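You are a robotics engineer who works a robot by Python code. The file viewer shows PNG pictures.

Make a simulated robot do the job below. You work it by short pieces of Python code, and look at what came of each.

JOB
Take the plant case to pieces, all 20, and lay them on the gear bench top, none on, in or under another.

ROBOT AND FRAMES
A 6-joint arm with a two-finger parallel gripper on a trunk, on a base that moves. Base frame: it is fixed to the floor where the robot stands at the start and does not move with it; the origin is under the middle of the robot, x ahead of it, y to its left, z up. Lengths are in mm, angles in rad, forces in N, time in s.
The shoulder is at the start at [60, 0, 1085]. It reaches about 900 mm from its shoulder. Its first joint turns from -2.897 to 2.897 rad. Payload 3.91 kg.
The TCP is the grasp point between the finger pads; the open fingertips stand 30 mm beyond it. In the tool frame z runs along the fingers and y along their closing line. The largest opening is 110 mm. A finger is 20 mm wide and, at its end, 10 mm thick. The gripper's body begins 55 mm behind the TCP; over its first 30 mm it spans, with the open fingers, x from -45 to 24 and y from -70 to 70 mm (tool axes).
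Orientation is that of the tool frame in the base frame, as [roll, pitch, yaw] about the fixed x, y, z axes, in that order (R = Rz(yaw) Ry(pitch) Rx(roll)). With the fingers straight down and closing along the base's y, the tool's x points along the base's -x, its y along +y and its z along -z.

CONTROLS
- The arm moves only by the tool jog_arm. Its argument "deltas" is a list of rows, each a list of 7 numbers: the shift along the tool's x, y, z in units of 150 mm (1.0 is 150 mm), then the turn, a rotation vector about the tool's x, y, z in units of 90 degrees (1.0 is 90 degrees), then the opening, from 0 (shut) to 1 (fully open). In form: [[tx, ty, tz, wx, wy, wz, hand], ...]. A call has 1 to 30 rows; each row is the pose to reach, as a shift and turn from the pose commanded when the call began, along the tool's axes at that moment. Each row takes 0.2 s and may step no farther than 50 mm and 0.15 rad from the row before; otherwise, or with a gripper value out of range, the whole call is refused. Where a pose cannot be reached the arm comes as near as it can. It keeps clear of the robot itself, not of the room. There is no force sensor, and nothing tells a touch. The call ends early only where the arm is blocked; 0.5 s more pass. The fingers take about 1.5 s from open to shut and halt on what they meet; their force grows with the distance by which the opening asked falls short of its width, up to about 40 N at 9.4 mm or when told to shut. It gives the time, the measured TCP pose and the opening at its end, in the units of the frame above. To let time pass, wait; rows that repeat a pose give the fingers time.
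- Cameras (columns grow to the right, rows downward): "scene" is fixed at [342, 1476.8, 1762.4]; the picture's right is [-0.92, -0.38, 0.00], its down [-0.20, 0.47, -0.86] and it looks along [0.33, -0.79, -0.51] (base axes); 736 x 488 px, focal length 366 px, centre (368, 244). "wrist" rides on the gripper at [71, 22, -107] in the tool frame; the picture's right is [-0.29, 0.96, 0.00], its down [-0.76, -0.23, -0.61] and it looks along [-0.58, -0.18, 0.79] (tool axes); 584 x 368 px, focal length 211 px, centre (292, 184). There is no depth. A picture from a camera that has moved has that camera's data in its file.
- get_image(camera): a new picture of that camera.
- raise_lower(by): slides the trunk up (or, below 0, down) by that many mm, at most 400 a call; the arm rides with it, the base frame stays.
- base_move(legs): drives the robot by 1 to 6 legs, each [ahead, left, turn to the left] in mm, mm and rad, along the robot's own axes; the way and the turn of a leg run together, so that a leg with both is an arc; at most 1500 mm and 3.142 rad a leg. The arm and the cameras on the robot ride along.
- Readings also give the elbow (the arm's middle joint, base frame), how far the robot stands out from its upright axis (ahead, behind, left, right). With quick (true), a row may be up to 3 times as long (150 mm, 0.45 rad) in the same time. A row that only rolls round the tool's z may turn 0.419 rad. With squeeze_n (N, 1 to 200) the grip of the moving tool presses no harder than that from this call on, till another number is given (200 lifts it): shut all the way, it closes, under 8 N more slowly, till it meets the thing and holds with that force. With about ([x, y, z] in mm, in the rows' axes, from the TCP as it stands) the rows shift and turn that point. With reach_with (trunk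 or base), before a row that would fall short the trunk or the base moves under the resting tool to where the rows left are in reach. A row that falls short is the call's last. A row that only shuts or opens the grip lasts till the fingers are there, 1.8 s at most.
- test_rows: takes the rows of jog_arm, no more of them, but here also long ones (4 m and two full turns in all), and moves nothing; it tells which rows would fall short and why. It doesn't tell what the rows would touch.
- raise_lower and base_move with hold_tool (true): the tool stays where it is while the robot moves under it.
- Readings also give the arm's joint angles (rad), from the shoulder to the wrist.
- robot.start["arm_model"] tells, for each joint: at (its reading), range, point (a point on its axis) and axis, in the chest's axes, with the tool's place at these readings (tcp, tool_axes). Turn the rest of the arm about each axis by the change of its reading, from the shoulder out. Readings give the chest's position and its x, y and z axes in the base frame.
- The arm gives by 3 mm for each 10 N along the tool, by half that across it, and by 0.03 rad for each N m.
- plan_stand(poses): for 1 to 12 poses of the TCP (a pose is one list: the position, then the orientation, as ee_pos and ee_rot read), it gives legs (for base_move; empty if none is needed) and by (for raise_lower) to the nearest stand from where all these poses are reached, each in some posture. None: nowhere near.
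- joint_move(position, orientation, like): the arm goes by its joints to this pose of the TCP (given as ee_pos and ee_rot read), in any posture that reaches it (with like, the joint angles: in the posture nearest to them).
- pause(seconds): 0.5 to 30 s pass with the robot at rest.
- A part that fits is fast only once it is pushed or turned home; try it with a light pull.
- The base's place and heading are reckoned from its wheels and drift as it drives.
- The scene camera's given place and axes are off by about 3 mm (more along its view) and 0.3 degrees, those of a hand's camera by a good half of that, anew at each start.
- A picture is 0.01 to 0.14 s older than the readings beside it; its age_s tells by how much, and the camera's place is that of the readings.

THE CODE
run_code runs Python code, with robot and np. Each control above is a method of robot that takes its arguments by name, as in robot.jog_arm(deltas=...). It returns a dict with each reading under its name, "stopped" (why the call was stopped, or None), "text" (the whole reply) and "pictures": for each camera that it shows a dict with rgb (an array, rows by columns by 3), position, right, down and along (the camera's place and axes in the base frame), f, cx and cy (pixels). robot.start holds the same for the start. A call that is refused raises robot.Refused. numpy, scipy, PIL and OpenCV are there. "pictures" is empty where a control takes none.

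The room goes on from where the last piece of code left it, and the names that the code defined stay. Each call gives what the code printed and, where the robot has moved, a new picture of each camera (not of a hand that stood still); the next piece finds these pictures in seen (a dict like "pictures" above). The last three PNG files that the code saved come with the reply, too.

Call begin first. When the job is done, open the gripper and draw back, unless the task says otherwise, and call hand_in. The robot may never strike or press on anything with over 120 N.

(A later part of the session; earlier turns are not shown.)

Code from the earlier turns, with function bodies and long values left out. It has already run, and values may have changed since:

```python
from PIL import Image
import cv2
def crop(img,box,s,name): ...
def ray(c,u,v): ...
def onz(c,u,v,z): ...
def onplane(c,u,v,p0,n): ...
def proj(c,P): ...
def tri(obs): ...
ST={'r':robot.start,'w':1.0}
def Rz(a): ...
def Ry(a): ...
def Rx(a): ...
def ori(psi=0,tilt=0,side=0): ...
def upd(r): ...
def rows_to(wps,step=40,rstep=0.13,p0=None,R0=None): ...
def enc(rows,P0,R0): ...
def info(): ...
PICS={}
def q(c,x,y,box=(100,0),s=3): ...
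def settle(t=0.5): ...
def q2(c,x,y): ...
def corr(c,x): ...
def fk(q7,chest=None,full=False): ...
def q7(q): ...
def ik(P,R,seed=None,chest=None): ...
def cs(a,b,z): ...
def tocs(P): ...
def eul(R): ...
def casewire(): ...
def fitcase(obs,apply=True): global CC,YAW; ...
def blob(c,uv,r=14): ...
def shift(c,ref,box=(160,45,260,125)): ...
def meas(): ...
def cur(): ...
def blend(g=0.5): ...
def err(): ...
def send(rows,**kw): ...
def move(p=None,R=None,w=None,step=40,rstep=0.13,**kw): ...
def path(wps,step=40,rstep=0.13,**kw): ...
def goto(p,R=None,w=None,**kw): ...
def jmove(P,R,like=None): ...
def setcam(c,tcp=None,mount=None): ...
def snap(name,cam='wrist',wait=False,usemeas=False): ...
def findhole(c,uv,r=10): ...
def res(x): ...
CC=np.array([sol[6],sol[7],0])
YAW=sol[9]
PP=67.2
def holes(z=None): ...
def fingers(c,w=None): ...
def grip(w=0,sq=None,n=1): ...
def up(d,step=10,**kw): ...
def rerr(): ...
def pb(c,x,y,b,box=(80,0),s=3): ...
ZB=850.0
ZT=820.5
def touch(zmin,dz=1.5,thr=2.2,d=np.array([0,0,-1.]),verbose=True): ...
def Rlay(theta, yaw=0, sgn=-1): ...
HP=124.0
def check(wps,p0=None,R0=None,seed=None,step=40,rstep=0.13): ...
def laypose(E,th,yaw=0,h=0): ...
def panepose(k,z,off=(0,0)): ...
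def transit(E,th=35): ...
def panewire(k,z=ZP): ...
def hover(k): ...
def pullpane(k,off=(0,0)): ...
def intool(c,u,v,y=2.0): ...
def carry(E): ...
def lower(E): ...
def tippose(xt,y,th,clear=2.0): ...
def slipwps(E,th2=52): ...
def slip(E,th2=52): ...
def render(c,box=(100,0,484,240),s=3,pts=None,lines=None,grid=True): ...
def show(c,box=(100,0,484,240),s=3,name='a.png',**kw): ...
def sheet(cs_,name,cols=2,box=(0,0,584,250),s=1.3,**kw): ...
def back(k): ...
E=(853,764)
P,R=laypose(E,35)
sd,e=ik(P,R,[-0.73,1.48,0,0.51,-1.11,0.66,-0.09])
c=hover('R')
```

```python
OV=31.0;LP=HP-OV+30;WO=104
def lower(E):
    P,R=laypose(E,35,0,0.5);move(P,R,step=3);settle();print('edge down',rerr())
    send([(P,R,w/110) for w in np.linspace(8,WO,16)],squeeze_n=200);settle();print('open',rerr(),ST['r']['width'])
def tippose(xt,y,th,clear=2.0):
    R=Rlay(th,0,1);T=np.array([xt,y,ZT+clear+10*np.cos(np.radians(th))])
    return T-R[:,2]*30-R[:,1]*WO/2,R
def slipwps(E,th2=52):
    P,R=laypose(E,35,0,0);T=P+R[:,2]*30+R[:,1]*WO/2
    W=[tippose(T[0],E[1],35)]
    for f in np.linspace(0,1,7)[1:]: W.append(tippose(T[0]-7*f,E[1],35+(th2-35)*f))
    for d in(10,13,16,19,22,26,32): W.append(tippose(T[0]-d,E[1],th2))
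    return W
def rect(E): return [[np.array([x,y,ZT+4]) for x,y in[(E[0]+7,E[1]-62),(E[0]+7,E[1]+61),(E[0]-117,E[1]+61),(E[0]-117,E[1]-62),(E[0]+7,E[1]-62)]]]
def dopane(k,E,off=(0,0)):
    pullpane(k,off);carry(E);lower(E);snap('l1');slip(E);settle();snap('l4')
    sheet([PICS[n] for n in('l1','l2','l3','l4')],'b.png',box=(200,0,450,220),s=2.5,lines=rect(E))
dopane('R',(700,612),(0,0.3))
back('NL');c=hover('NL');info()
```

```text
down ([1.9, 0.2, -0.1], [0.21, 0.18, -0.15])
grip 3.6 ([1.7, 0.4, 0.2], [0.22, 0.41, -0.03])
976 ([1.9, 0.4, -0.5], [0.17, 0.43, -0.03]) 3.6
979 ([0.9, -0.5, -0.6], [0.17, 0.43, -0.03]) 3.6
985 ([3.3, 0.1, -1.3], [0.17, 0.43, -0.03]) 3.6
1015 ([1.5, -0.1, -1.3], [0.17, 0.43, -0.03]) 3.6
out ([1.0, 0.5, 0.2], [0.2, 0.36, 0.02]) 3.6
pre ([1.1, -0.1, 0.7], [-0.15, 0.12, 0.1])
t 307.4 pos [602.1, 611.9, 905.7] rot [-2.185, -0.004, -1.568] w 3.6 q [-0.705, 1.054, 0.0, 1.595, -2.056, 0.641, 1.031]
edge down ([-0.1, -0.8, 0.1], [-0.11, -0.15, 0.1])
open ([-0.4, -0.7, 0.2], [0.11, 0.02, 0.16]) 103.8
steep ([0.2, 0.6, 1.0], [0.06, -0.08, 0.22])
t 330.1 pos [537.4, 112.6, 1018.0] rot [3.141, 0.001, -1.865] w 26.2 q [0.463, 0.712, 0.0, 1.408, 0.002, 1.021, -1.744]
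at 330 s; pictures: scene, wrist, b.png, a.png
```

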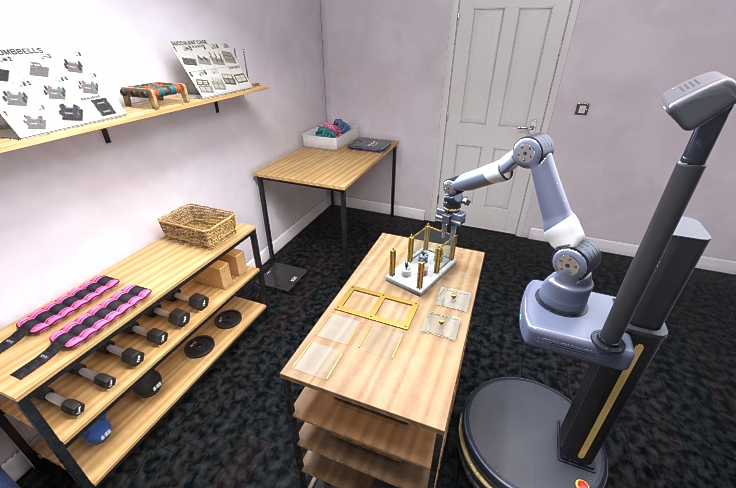

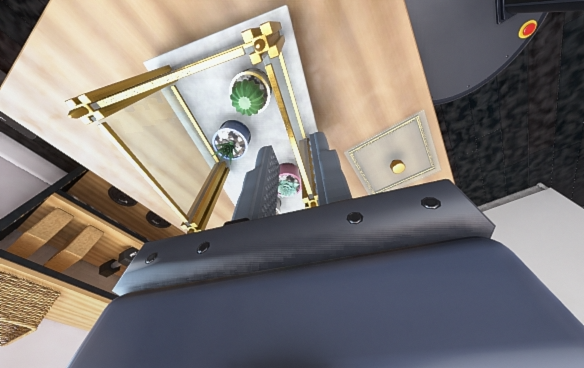

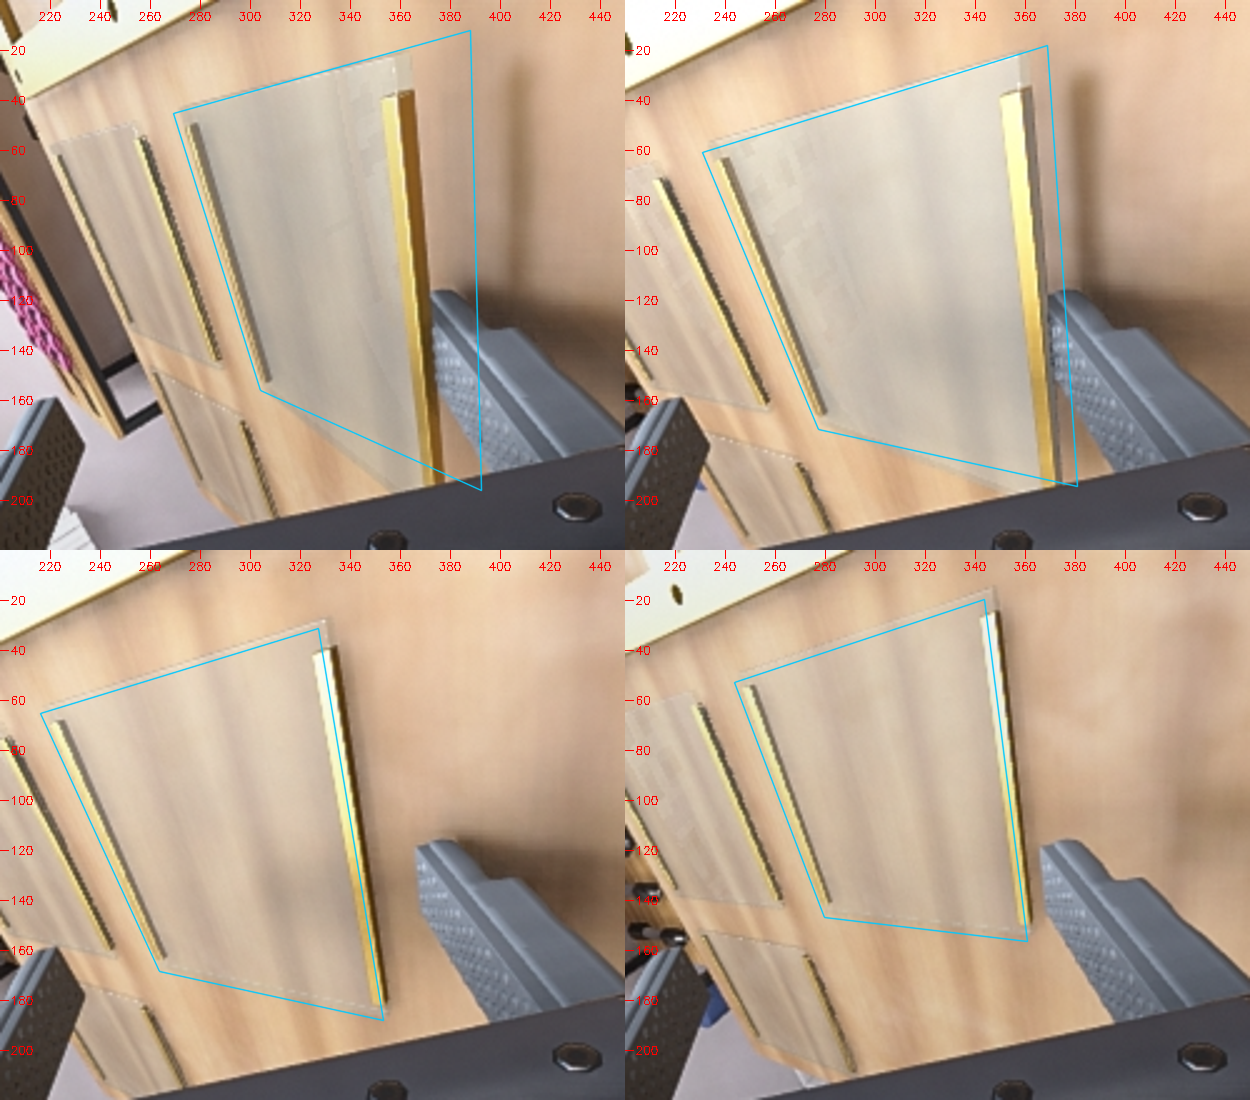

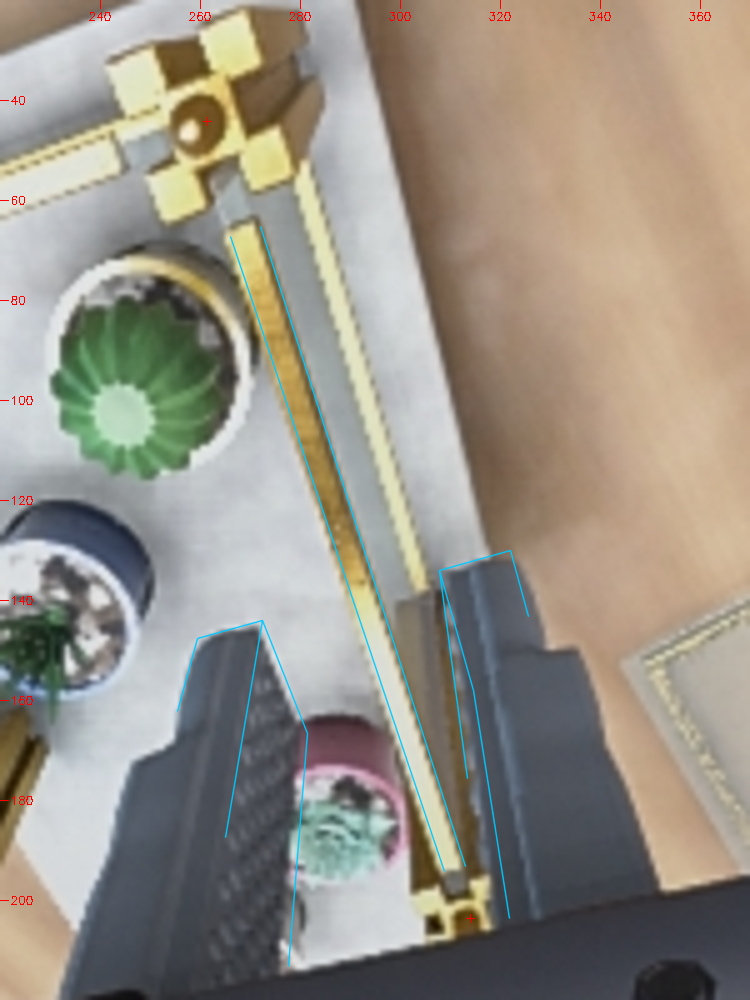

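```python
dopane('NL',(698,764),(0.5,0))
back('FL');c=hover('FL');info()
```

```text
down ([-0.2, 0.2, -0.7], [0.23, -0.03, 0.1])
grip 3.7 ([-0.6, -1.0, 0.1], [0.23, -0.22, 0.22])
976 ([-0.1, -1.6, -0.3], [0.26, -0.12, 0.22]) 3.7
979 ([-0.1, 0.3, -0.3], [0.34, -0.26, 0.16]) 3.7
985 ([-1.0, -0.6, -1.0], [0.39, -0.08, 0.22]) 3.7
1015 ([-0.1, -0.3, -0.9], [-0.0, -0.21, 0.22]) 3.7
out ([-1.0, -0.8, 1.0], [-0.11, -0.18, 0.22]) 3.7
pre ([0.5, 0.3, -0.1], [0.0, -0.06, 0.03])
t 352.0 pos [599.1, 764.4, 904.6] rot [-2.18, 0.0, -1.57] w 3.7 q [-0.922, 1.213, 0.0, 1.159, -1.508, 0.712, 0.56]
edge down ([0.1, 0.1, -0.6], [0.0, -0.1, 0.05])
open ([-0.3, 0.0, -0.2], [-0.06, -0.1, 0.05]) 103.9
steep ([-0.1, -1.3, -0.3], [-0.0, -0.08, -0.01])
t 372.8 pos [664.9, 73.4, 1018.0] rot [-3.141, 0.003, -1.866] w 25.5 q [0.426, 1.047, 0.0, 0.778, 0.003, 1.314, -1.705]
at 373 s; pictures: scene, wrist, b.png, a.png
```

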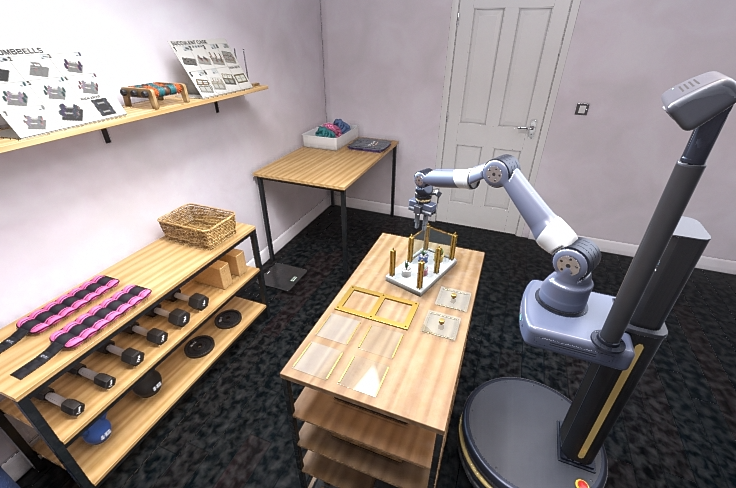

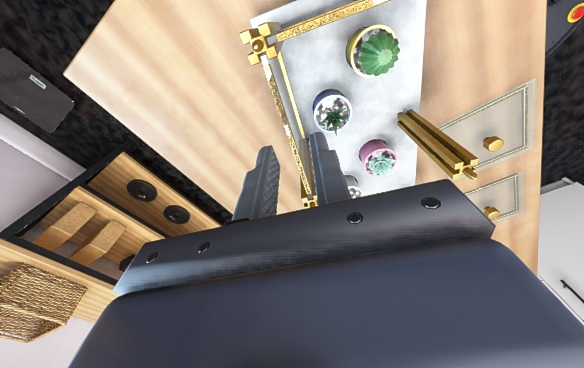

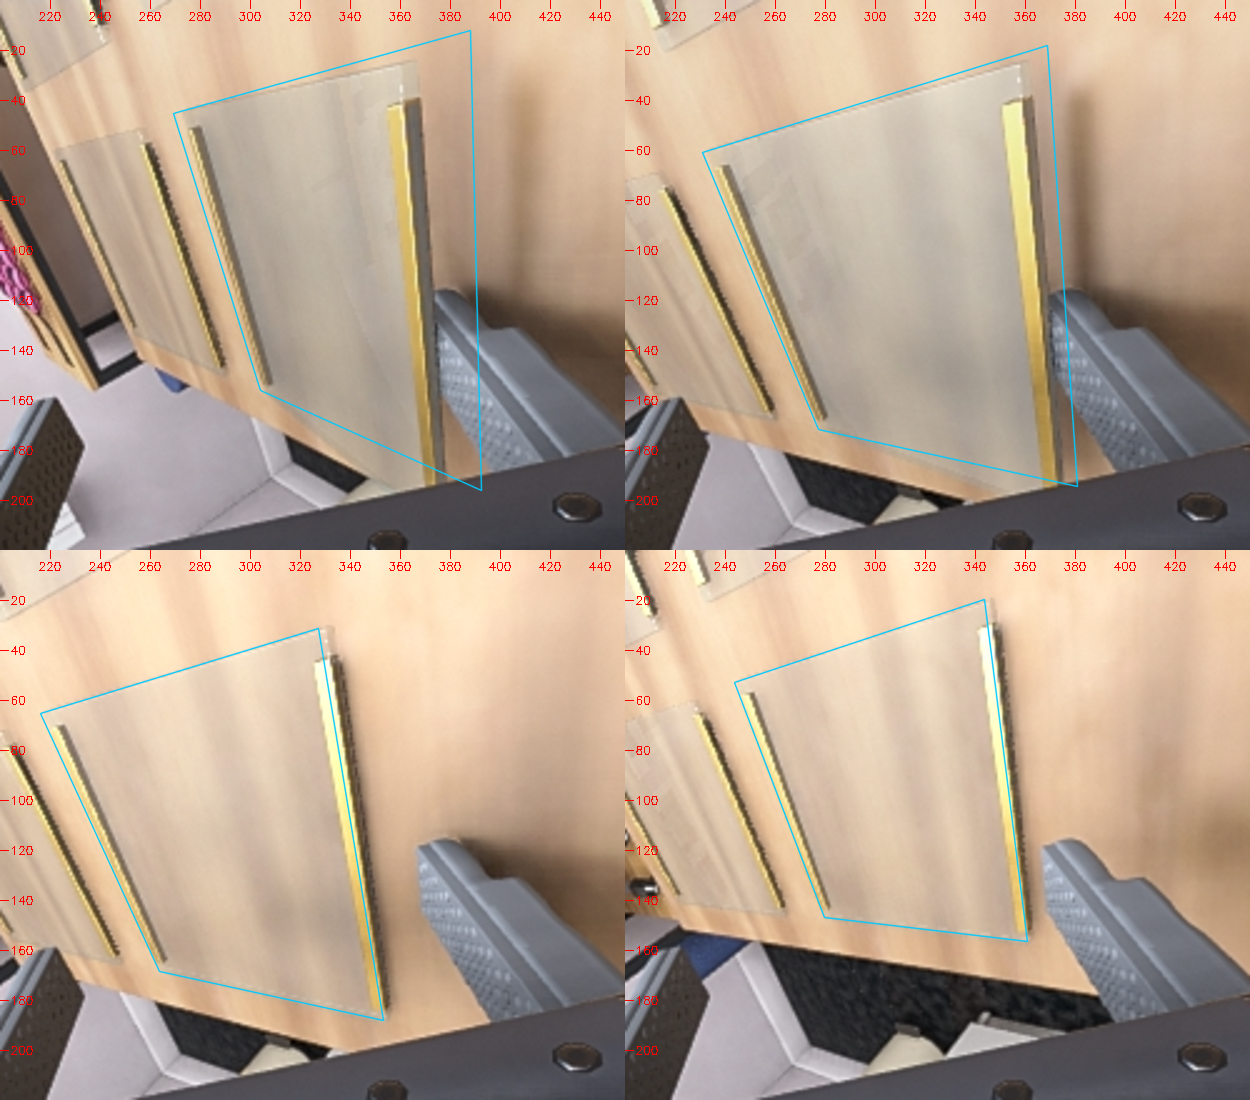

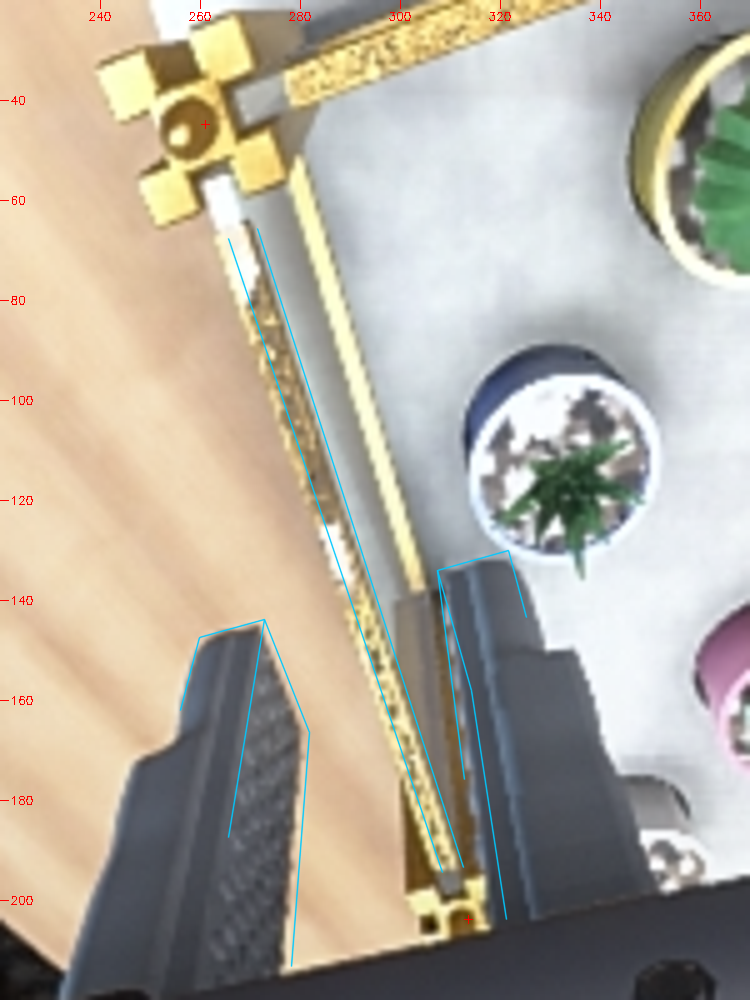

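```python
dopane('FL',(542,612),(1.3,0))
back('L');c=hover('L');info()
```

```text
down ([-0.5, 0.2, -1.0], [-0.37, -0.22, -0.01])
grip 3.6 ([-0.7, 0.5, -0.7], [-0.25, 0.17, 0.05])
976 ([0.3, -0.1, -2.0], [-0.25, 0.17, 0.1]) 3.6
979 ([-0.0, -0.6, -1.9], [-0.25, 0.17, 0.1]) 3.6
985 ([-0.4, -0.3, -1.0], [-0.23, 0.23, 0.05]) 3.6
1015 ([-0.7, -0.1, -0.6], [-0.23, 0.23, 0.05]) 3.6
out ([1.0, -1.0, -0.9], [-0.23, 0.23, 0.05]) 3.6
pre ([0.0, 0.1, -1.4], [-0.04, 0.05, 0.07])
t 394.9 pos [442.4, 612.2, 902.6] rot [-2.183, -0.001, -1.569] w 3.6 q [-1.016, 0.979, 0.0, 1.943, -1.977, 0.855, 1.325]
edge down ([1.4, -1.6, 0.5], [-0.06, 0.08, 0.1])
open ([1.5, -1.9, 0.0], [-0.11, 0.02, -0.01]) 103.7
steep ([1.2, -0.5, 0.6], [-0.17, -0.08, -0.01])
t 418.8 pos [582.3, 27.7, 1017.4] rot [-3.141, 0.001, 2.847] w 26.1 q [0.559, 0.902, 0.0, 1.058, 0.0, 1.182, -0.265]
at 419 s; pictures: scene, wrist, b.png, a.png
```

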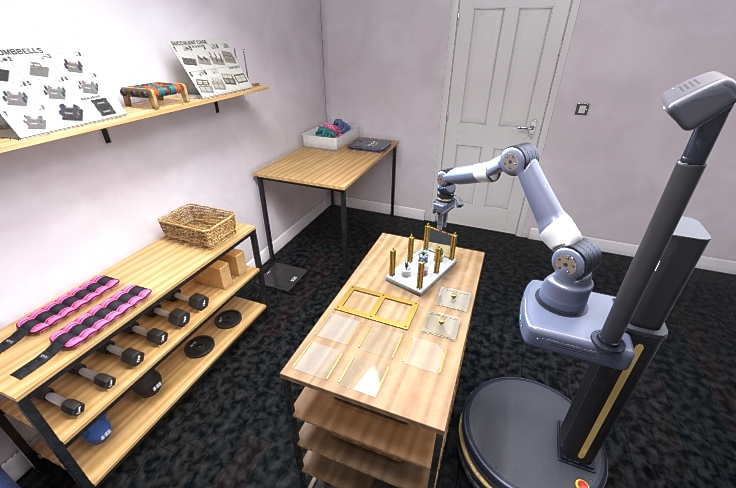

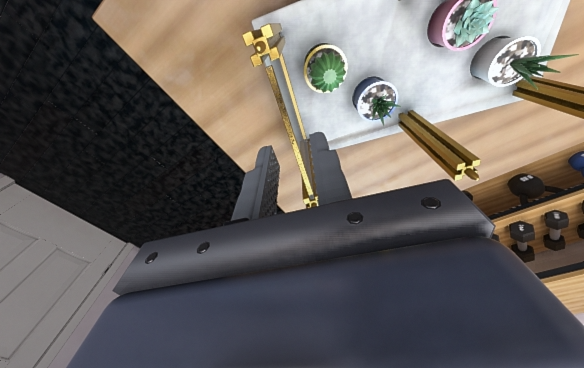

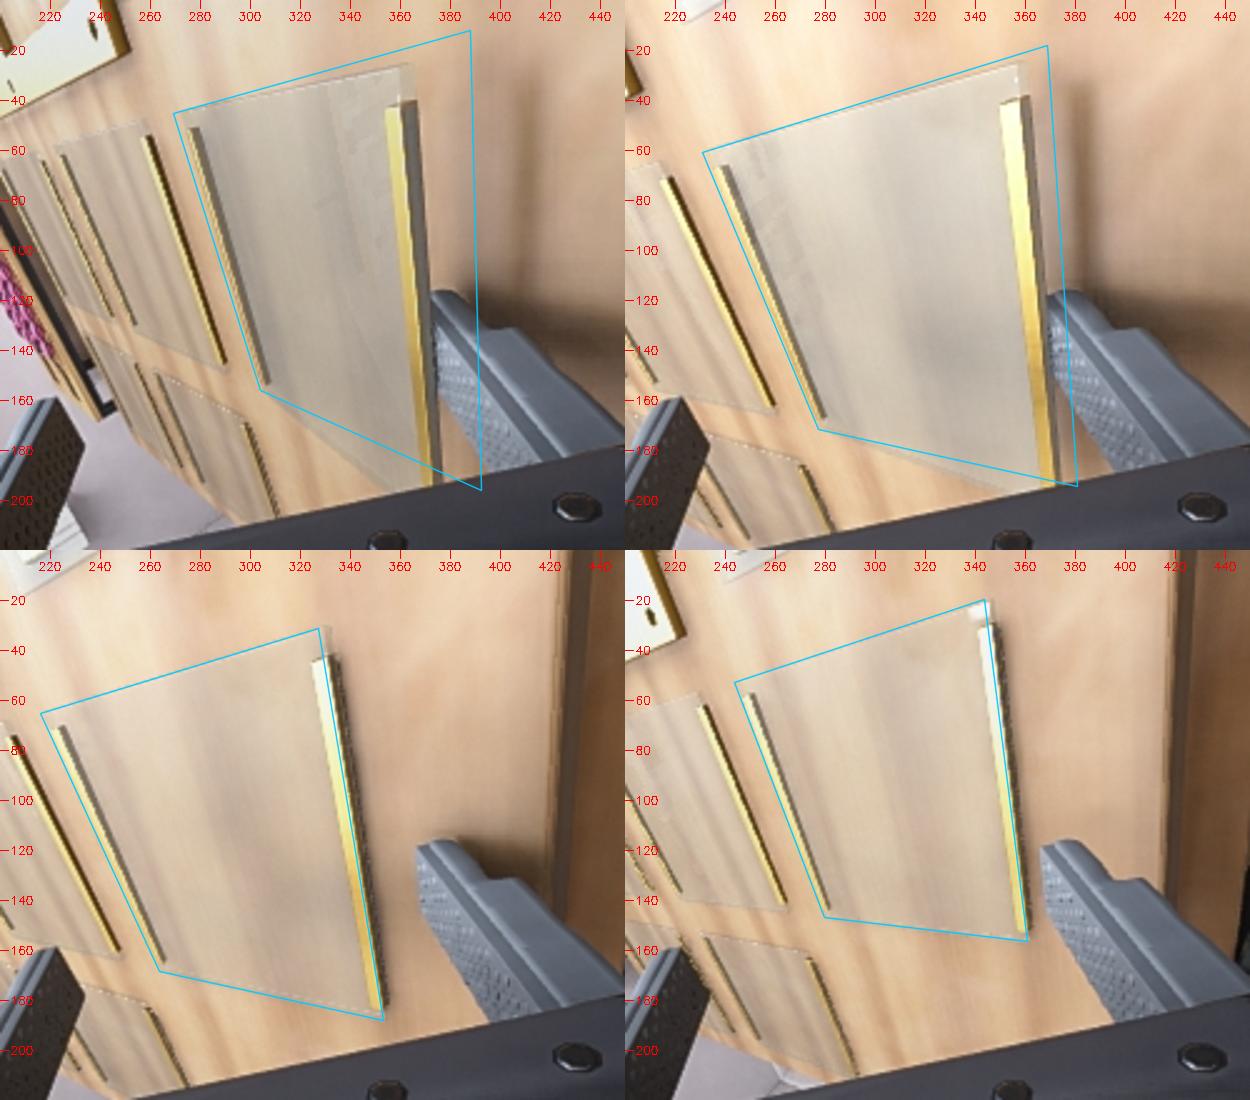

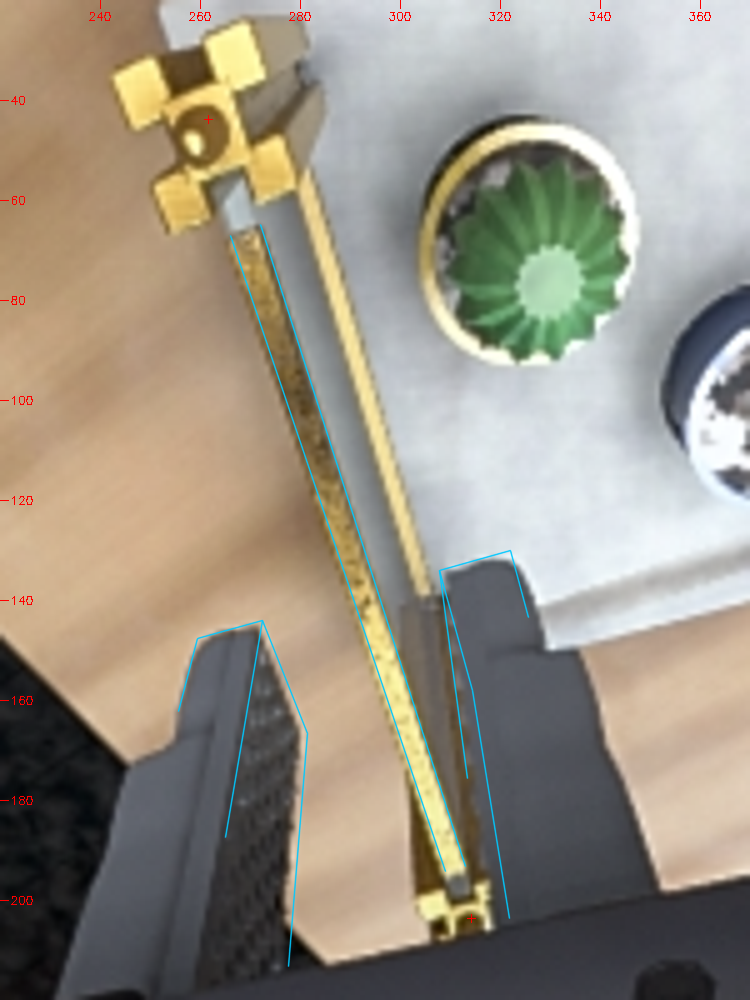

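```python
dopane('L',(540,764),(0,-0.5))
back('NR');goto(cs(-20,0,1100),ori(0),110);c=snap('o2');show(c,name='a.png',pts=holes(975));info()
```

```text
down ([-1.4, 0.4, 0.6], [0.03, -0.01, -0.09])
grip 3.6 ([-1.4, 0.0, 0.4], [0.02, 0.17, 0.02])
976 ([-1.6, 1.3, -0.7], [0.05, 0.28, 0.02]) 3.6
979 ([-0.2, 0.5, -0.4], [0.05, 0.28, 0.02]) 3.6
985 ([-1.0, 0.8, 0.2], [0.05, 0.28, -0.03]) 3.6
1015 ([0.9, -0.8, -0.6], [0.12, 0.26, 0.02]) 3.6
out ([-1.2, 0.3, -0.5], [0.12, 0.26, 0.02]) 3.6
pre ([-0.6, 0.5, 0.3], [-0.15, 0.05, 0.14])
t 443.8 pos [439.5, 764.8, 905.2] rot [-2.183, -0.004, -1.567] w 3.6 q [-1.197, 1.093, 0.0, 1.48, -1.497, 0.867, 0.852]
edge down ([-0.5, 0.3, 0.4], [-0.23, 0.08, 0.22])
open ([-0.3, -0.2, 0.1], [-0.0, 0.25, 0.22]) 104.2
steep ([-1.2, 0.3, -0.7], [-0.0, -0.14, -0.01])
t 463.7 pos [601.7, 163.4, 1100.0] rot [3.141, -0.003, 3.141] w 110.1 q [0.319, 0.7, 0.0, 1.147, 0.0, 1.295, -0.321]
at 464 s; pictures: scene, wrist, b.png, a.png
```

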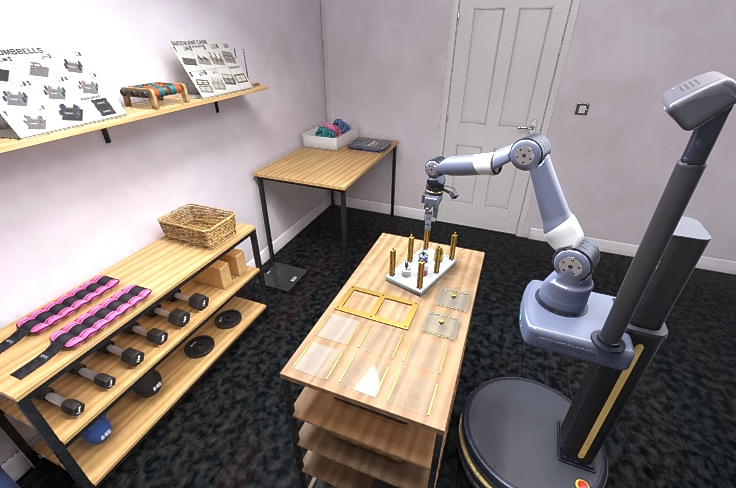

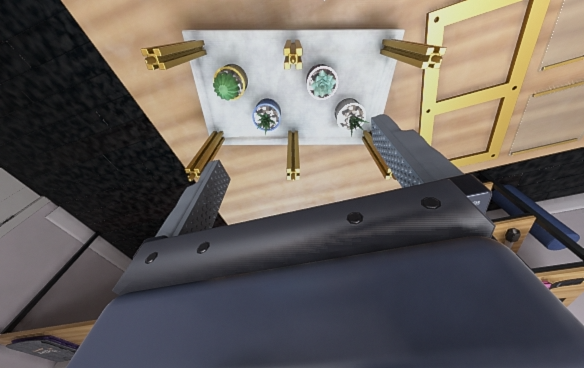

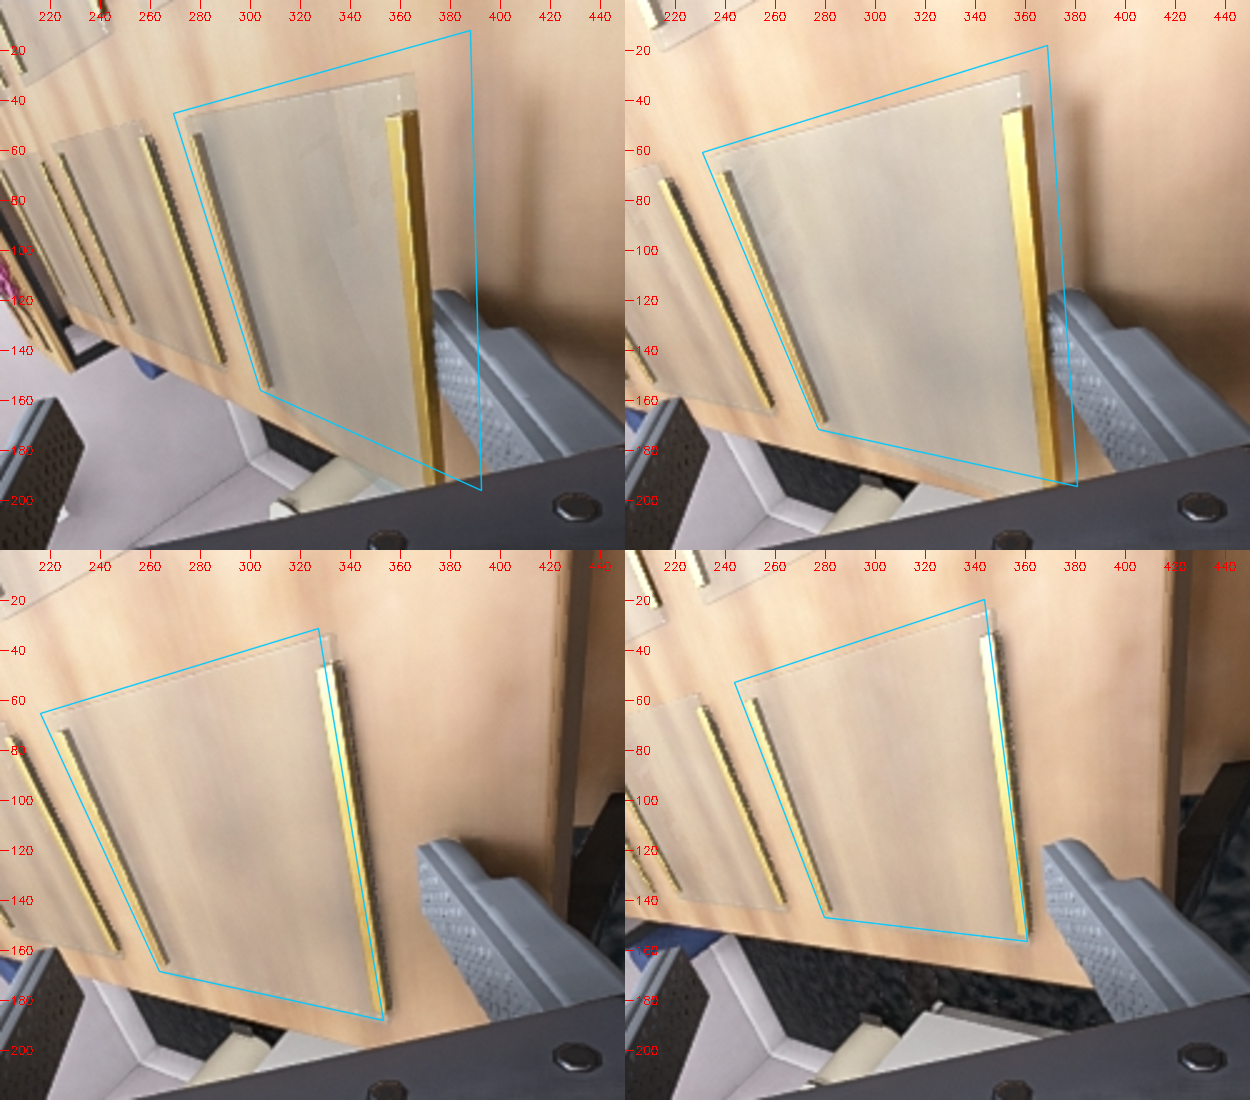

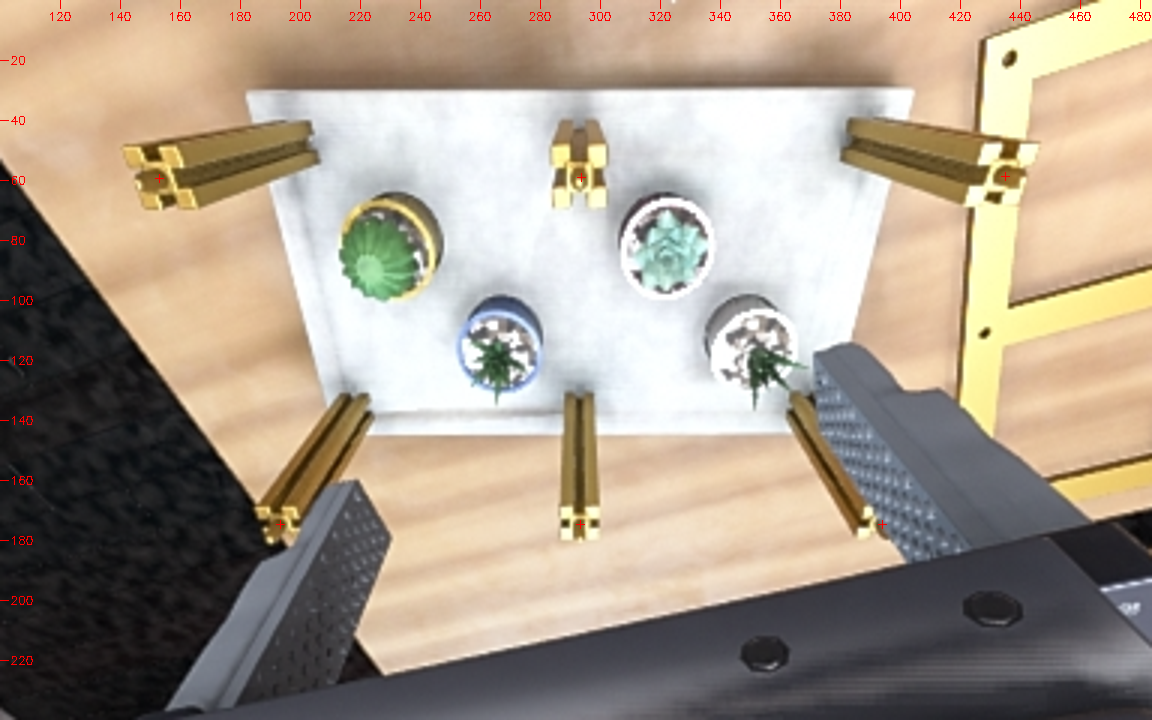

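```python
def drive(legs):
    r=upd(robot.base_move(legs=legs));settle();ST['cmd']=meas();print(r['robot x, y, heading'])
move([560,260,1130],ori(0));drive([[0,-110,0]])
goto(cs(-20,0,1085),ori(0),110);c=snap('o3');show(c,name='a.png',pts=holes(975))
goto(cs(-105,0,1050),ori(0,-30),110);c=snap('o4');show(c,name='b.png',pts=holes(975));info()
goto(cs(0,-90,1070),ori(90),110);c=snap('o5');show(c,name='c.png',pts=holes(975))
```

```text
[39.0, 221.5, -0.001]
t 473.1 pos [520.1, 187.6, 1048.3] rot [-3.137, 0.523, -3.14] w 110.1 q [0.101, 0.351, 0.0, 1.988, 0.169, 0.284, -0.253]
at 478 s; pictures: scene, wrist, a.png, b.png, c.png
```

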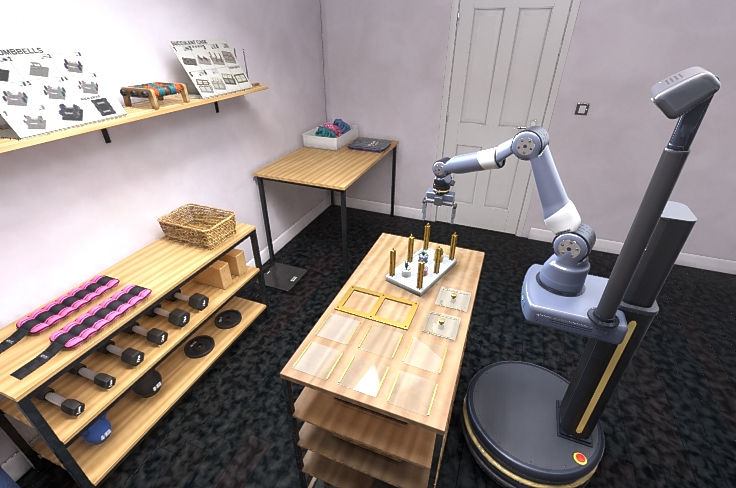

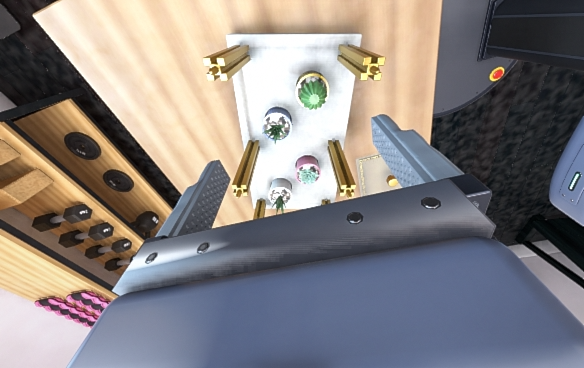

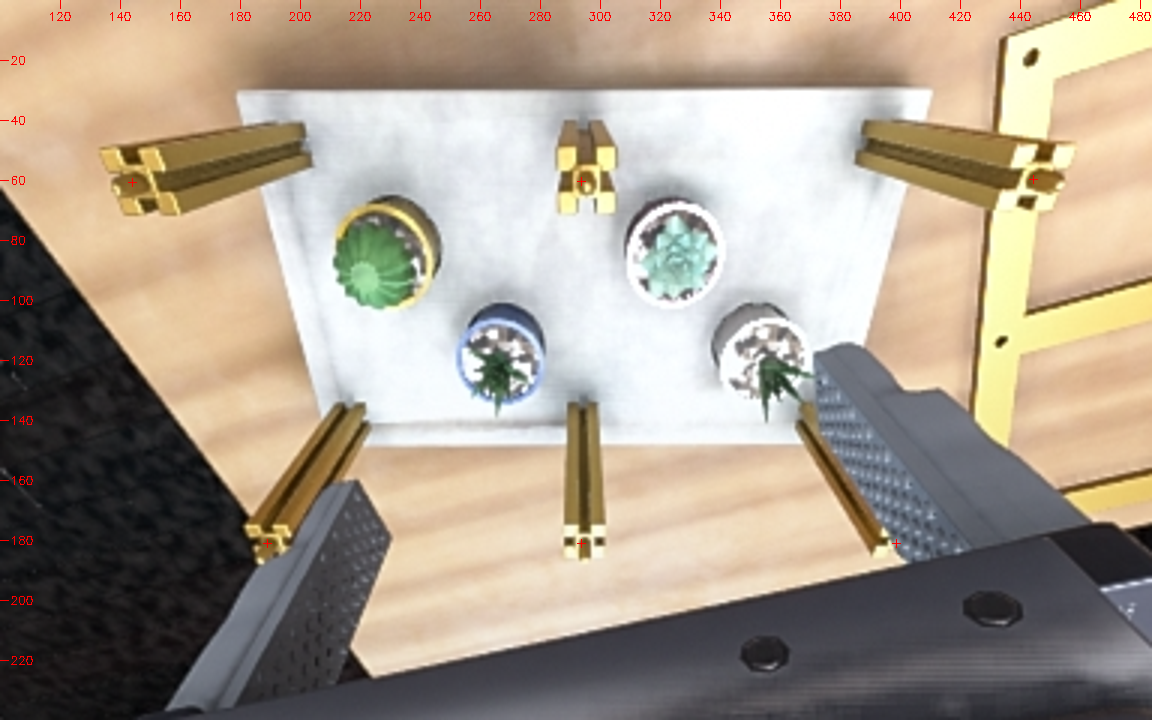

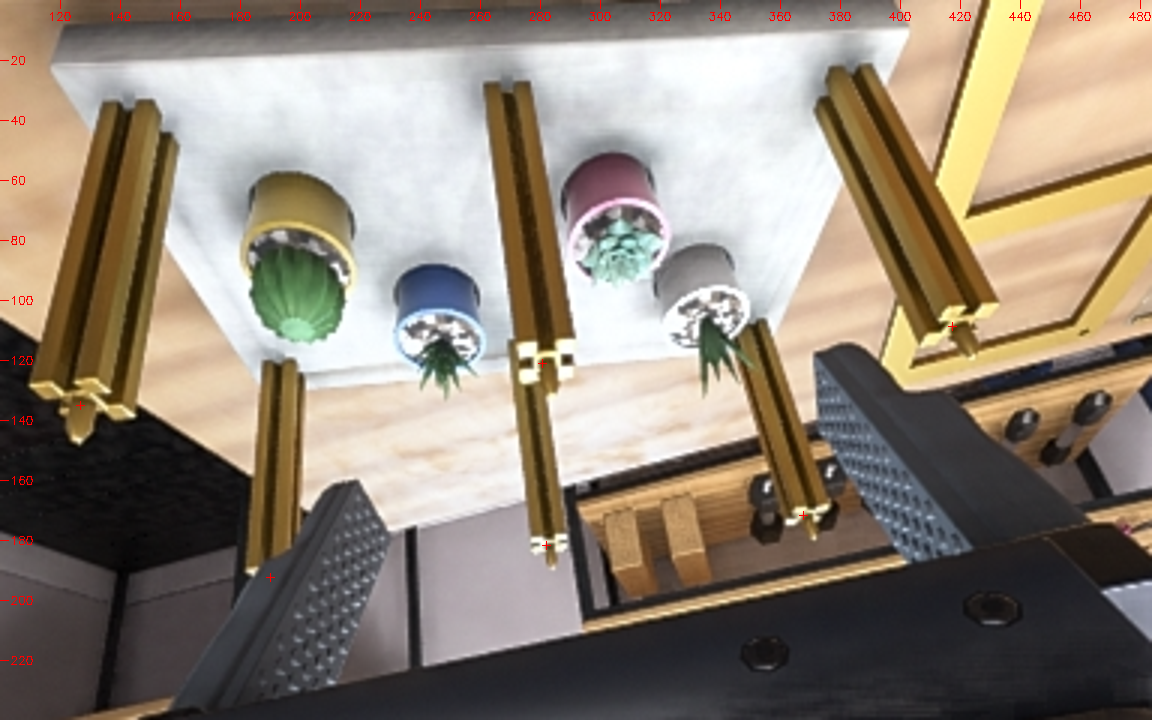

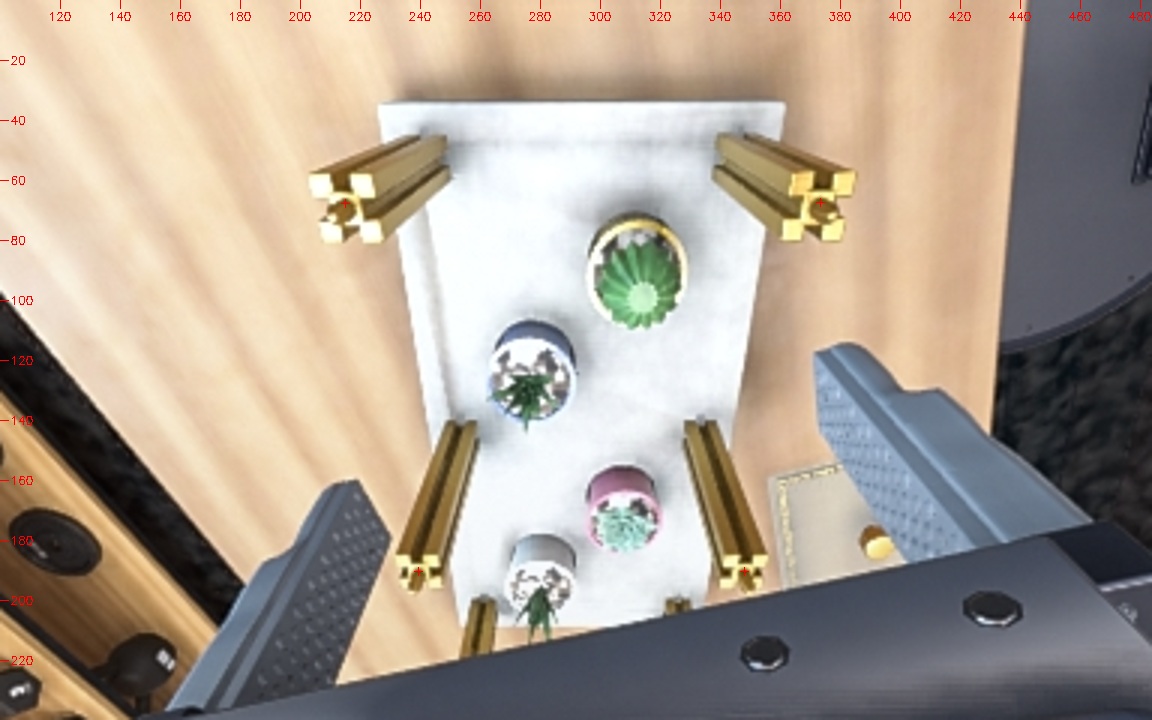

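```python
o3,o4,o5=PICS['o3'],PICS['o4'],PICS['o5']
L=lambda a,b:(a*PP,b*PP,974.5)
fitcase([(L(-1,-2),q(o3,141,181)),(L(-1,0),q(o3,587,180)),(L(-1,2),q(o3,1035,177)),(L(1,0),q(o3,585,542)),(L(1,-2),q(o3,268,543)),(L(1,-2),q(o5,347,208)),(L(-1,-2),q(o5,818,206)),(L(1,0),q(o5,420,572)),(L(-1,0),q(o5,743,571))])
POT={}
for k,a,b,d in[('yellow',(387,255),(298,262),(637,270)),('blue',(501,359),(440,338),(532,378)),('pink',(675,254),(618,239),(625,520)),('white',(765,361),(707,317),(541,587))]:
    P,e=tri([q(o3,*a),q(o4,*b),q(o5,*d)]);POT[k]=tocs(P);print(k,tocs(P),e)
print('cactus',tocs(tri([q(o3,365,272),q(o4,295,329),q(o5,643,296)])[0]))
print('aloeW',tri([q(o3,766,420),q(o4,704,396)]),'aloeB',tri([q(o3,498,416),q(o4,447,397)]))
print('pin tip',tocs(tri([q(o3,113,189),q(o4,80,443),q(o5,838,222)])[0]))
print('dia',np.linalg.norm(onz(*q(o3,625,254),882)-onz(*q(o3,726,254),882)),np.linalg.norm(onz(*q(o3,335,255),882)-onz(*q(o3,440,255),882)))
print('table edge',onz(*q(o3,0,187),ZT),onz(*q(o3,371,677),ZT),onz(*q(o5,1027,0),ZT),onz(*q(o5,992,425),ZT),onz(*q(o5,0,290),ZT),onz(*q(o5,262,612),ZT))
print([cs(a,b,ZB) for a in(-86,86) for b in(-153,153)])
```

```text
fit [621.19 158.57 -16.86] shift [0.3  1.34 0.05] res [-1.2   0.23 -0.47  0.01  0.66  0.46 -0.39 -0.07  0.82 -0.32 -0.19  0.12  0.16  0.28 -0.26  0.17  0.24  0.5 ]
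yellow [-24.8  -92.63 873.56] [[-0.7, 0.0], [0.1, -0.5], [-0.3, 0.6]]
blue [ 24.67 -42.33 874.75] [[-0.2, 0.1], [-0.4, -0.4], [-0.2, 0.6]]
pink [-25.38  42.75 875.28] [[0.2, -0.1], [-0.5, -0.2], [-0.2, 0.3]]
white [ 25.14  93.53 876.07] [[0.4, -0.1], [-0.8, -0.2], [-0.1, 0.4]]
cactus [-25.46 -92.23 910.84]
aloeW (array([683.98, 230.51, 915.13]), [[0.2, -0.0], [-0.2, 0.0]]) aloeB (array([653.27, 103.89, 894.77]), [[0.1, -0.0], [-0.1, 0.0]])
pin tip [ -67.82 -133.05  989.04]
dia 45.78443505214025 47.783572434961876
table edge [ 489.91 -115.05  820.5 ] [ 881.37 -112.23  820.5 ] [385.55  33.67 820.5 ] [382.21 240.78 820.5 ] [901.36  -0.78 820.5 ] [903.63 246.25 820.5 ]
[array([494.52,  37.08, 850.  ]), array([583.25, 329.93, 850.  ]), array([659.14, -12.79, 850.  ]), array([747.86, 280.06, 850.  ])]
at 478 s; pictures: none, as the robot has not moved
```

```python
def boxpts(x,y,z,n=(5,9,4)): return np.array([[a,b,c] for a in np.linspace(*x,n[0]) for b in np.linspace(*y,n[1]) for c in np.linspace(*z,n[2])])
BODY=np.vstack([boxpts((-30,26),(-75,75),(-115,-55)),boxpts((-46,0),(-28,28),(-100,-55),(3,5,3))])
SPH=[((0,0,z),48) for z in(-135,-155,-175)]+[((0,0,-205),66),((71,22,-107),32),((50,15,-135),22)]
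def dcyl(p,c,r,z0,z1):
    dr=np.maximum(np.linalg.norm(p[:,:2]-c[:2],axis=1)-r,0);dz=np.maximum(np.maximum(z0-p[:,2],p[:,2]-z1),0);return np.hypot(dr,dz)
def dbase(p):
    l=(p-CC)@Rz(YAW);d=np.maximum(np.abs(l-[0,0,835])-[86,153,15],0);return np.linalg.norm(d,axis=1)
POSTS={'FL':(1,-2),'FM':(1,0),'FR':(1,2),'NL':(-1,-2),'NM':(-1,0),'NR':(-1,2)}
def obstacles(posts,pots=True):
    O={'base':dbase,'table':lambda p:np.where(p[:,0]>370,p[:,2]-ZT,999)}
    for k in posts: O[k]=lambda p,c=cs(POSTS[k][0]*PP,POSTS[k][1]*PP,0):dcyl(p,c,12,850,990)
    if pots:
        for k,L in POT.items(): O[k]=lambda p,c=cs(L[0],L[1],0):dcyl(p,c,24,850,918)
    return O
def clearance(wps,p0,R0,seed,O,held=None):
    rows=rows_to([(p,R,0) for p,R in wps],25,0.1,p0,R0);qq=seed;best={}
    for p,R,w in [(p0,R0,0)]+rows:
        qq,e=ik(p,R,qq);J=fk(qq,full=True)[2]
        pts=[p+BODY@R.T];rad=[np.zeros(len(BODY))]
        pts.append(p+np.array([s[0] for s in SPH])@R.T);rad.append(np.array([s[1] for s in SPH]))
        pts.append(np.linspace(J[2],J[4],8));rad.append(np.full(8,60.))
        pts=np.vstack(pts);rad=np.concatenate(rad)
        for k,f in O.items(): best[k]=min(best.get(k,1e9),float((f(pts)-rad).min()))
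    return sorted([(round(v),k) for k,v in best.items()])[:3]
GZ=26.2;TH=58;HG=950.
def gp(G,R): return np.array(G,float)-R[:,2]*GZ,R
def postpick(k,dz=0,back=0,off=(0,0)):
    a,b=POSTS[k];R=ori(YAW+90,-TH);return gp(cs(a*PP+off[0],b*PP+off[1]-back,HG+dz),R)
def postplace(y,h=0): return gp([770,y,ZT+8.5+h],ori(-180,90-TH))
def posttransit(y): return [gp([620,70,1115],ori(40,-25)),gp([610,60,1100],ori(-40,0)),gp([640,30,1080],ori(-130,10)),gp([720,y,1040],ori(-180,90-TH)),postplace(y,130),postplace(y,25)]
ORDER=[('FL',-76),('FM',-30),('FR',16),('NL',62),('NM',108),('NR',154)]
left=list(POSTS)
for k,y in ORDER:
    left.remove(k);O=obstacles(left)
    P,R=postpick(k,70,35);sd,e=ik(P,R,[0.6,1.0,0,1.0,-1.3,1.5,-1.5])
    W=[postpick(k,0,35),postpick(k),postpick(k,165)]+posttransit(y)+[postplace(y)]
    print(k,round(e,1),sd,check(W,P,R,sd),clearance(W,P,R,sd,O))
```

```text
FL 0.0 [ 0.73  1.24  0.    0.66  0.89  1.75 -2.08] {'maxerr': np.float64(0.0), 'maxstep': 0.15, 'margin': array([2.13, 0.68, 0.6 , 1.93, 0.22, 0.59]), 'q6min': 0.57, 'end': array([0.5 , 1.38, 0.  , 0.75, 0.49, 0.57, 2.29])} [(49, 'base'), (53, 'table'), (73, 'NL')]
FM 0.0 [ 0.53  1.1   0.    0.93  0.97  1.51 -2.08] {'maxerr': np.float64(0.0), 'maxstep': 0.15, 'margin': array([2.34, 0.73, 0.84, 1.85, 0.45, 0.53]), 'q6min': 0.48, 'end': array([0.43, 1.33, 0.  , 0.87, 0.5 , 0.48, 2.32])} [(34, 'base'), (47, 'NL'), (47, 'yellow')]
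FR 0.0 [ 0.3   1.06  0.    1.02  1.07  1.32 -2.02] {'maxerr': np.float64(0.0), 'maxstep': 0.15, 'margin': array([2.42, 0.77, 0.93, 1.74, 0.62, 0.46]), 'q6min': 0.4, 'end': array([0.36, 1.29, 0.  , 0.97, 0.49, 0.4 , 2.38])} [(10, 'blue'), (26, 'base'), (39, 'yellow')]
NL 0.0 [ 0.84  0.93  0.    1.28  0.81  1.6  -2.39] {'maxerr': np.float64(0.0), 'maxstep': 0.17, 'margin': array([2.02, 0.8 , 0.96, 2.01, 0.33, 0.36]), 'q6min': 0.34, 'end': array([0.28, 1.26, 0.  , 1.04, 0.46, 0.34, 2.46])} [(14, 'blue'), (23, 'base'), (53, 'table')]
NM 0.0 [ 0.59  0.83  0.    1.51  0.97  1.38 -2.37] {'maxerr': np.float64(0.0), 'maxstep': 0.16, 'margin': array([2.27, 0.83, 0.96, 1.81, 0.55, 0.24]), 'q6min': 0.28, 'end': array([0.2 , 1.23, 0.  , 1.09, 0.39, 0.28, 2.6 ])} [(7, 'blue'), (23, 'base'), (34, 'white')]
NR 0.0 [ 0.3   0.79  0.    1.59  1.16  1.18 -2.3 ] {'maxerr': np.float64(0.0), 'maxstep': 0.2, 'margin': array([2.42, 0.84, 0.96, 1.59, 0.62, 0.09]), 'q6min': 0.25, 'end': array([0.12, 1.22, 0.  , 1.13, 0.26, 0.25, 2.78])} [(0, 'white'), (11, 'blue'), (23, 'base')]
at 478 s; pictures: none, as the robot has not moved
```

```python
def postplace(E,h=0): return gp([E[0],E[1],ZT+8.5+h],ori(-180,90-TH))
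def posttransit(E): return [gp([620,70,1115],ori(40,-25)),gp([610,60,1100],ori(-40,0)),gp([min(640,E[0]),30,1080],ori(-130,10)),gp([E[0]-50,E[1],1040],ori(-180,90-TH)),postplace(E,130),postplace(E,25)]
PE={'FL':(770,-76),'FM':(770,-30),'FR':(770,16),'NL':(770,62),'NM':(770,108),'NR':(585,-72)}
def postwire(k):
    a,b=POSTS[k];c=[(-8.5,-8.5),(8.5,-8.5),(8.5,8.5),(-8.5,8.5),(-8.5,-8.5)]
    return [[cs(a*PP+u,b*PP+v,974.5) for u,v in c]]+[[cs(a*PP+u,b*PP-8.5,z) for z in(850,974.5)] for u in(-8.5,8.5)]
def approach(k):
    W=[postpick(k,110,45),postpick(k,0,35)];ck=check(W);assert ck['maxerr']<0.5,ck
    move(w=44);path(W[:1],rstep=0.1);goto(*W[1],step=25)
    c=snap('h');show(c,box=(200,0,390,220),s=4.5,lines=postwire(k)+fingers(c),name='a.png');return c
c=approach('FL');info()
```

```text
t 485.1 pos [629.9, -43.1, 963.1] rot [3.141, 1.014, -1.866] w 43.7 q [0.731, 1.347, 0.0, 0.649, 0.883, 1.681, -2.162]
at 485 s; pictures: scene, wrist, a.png
```

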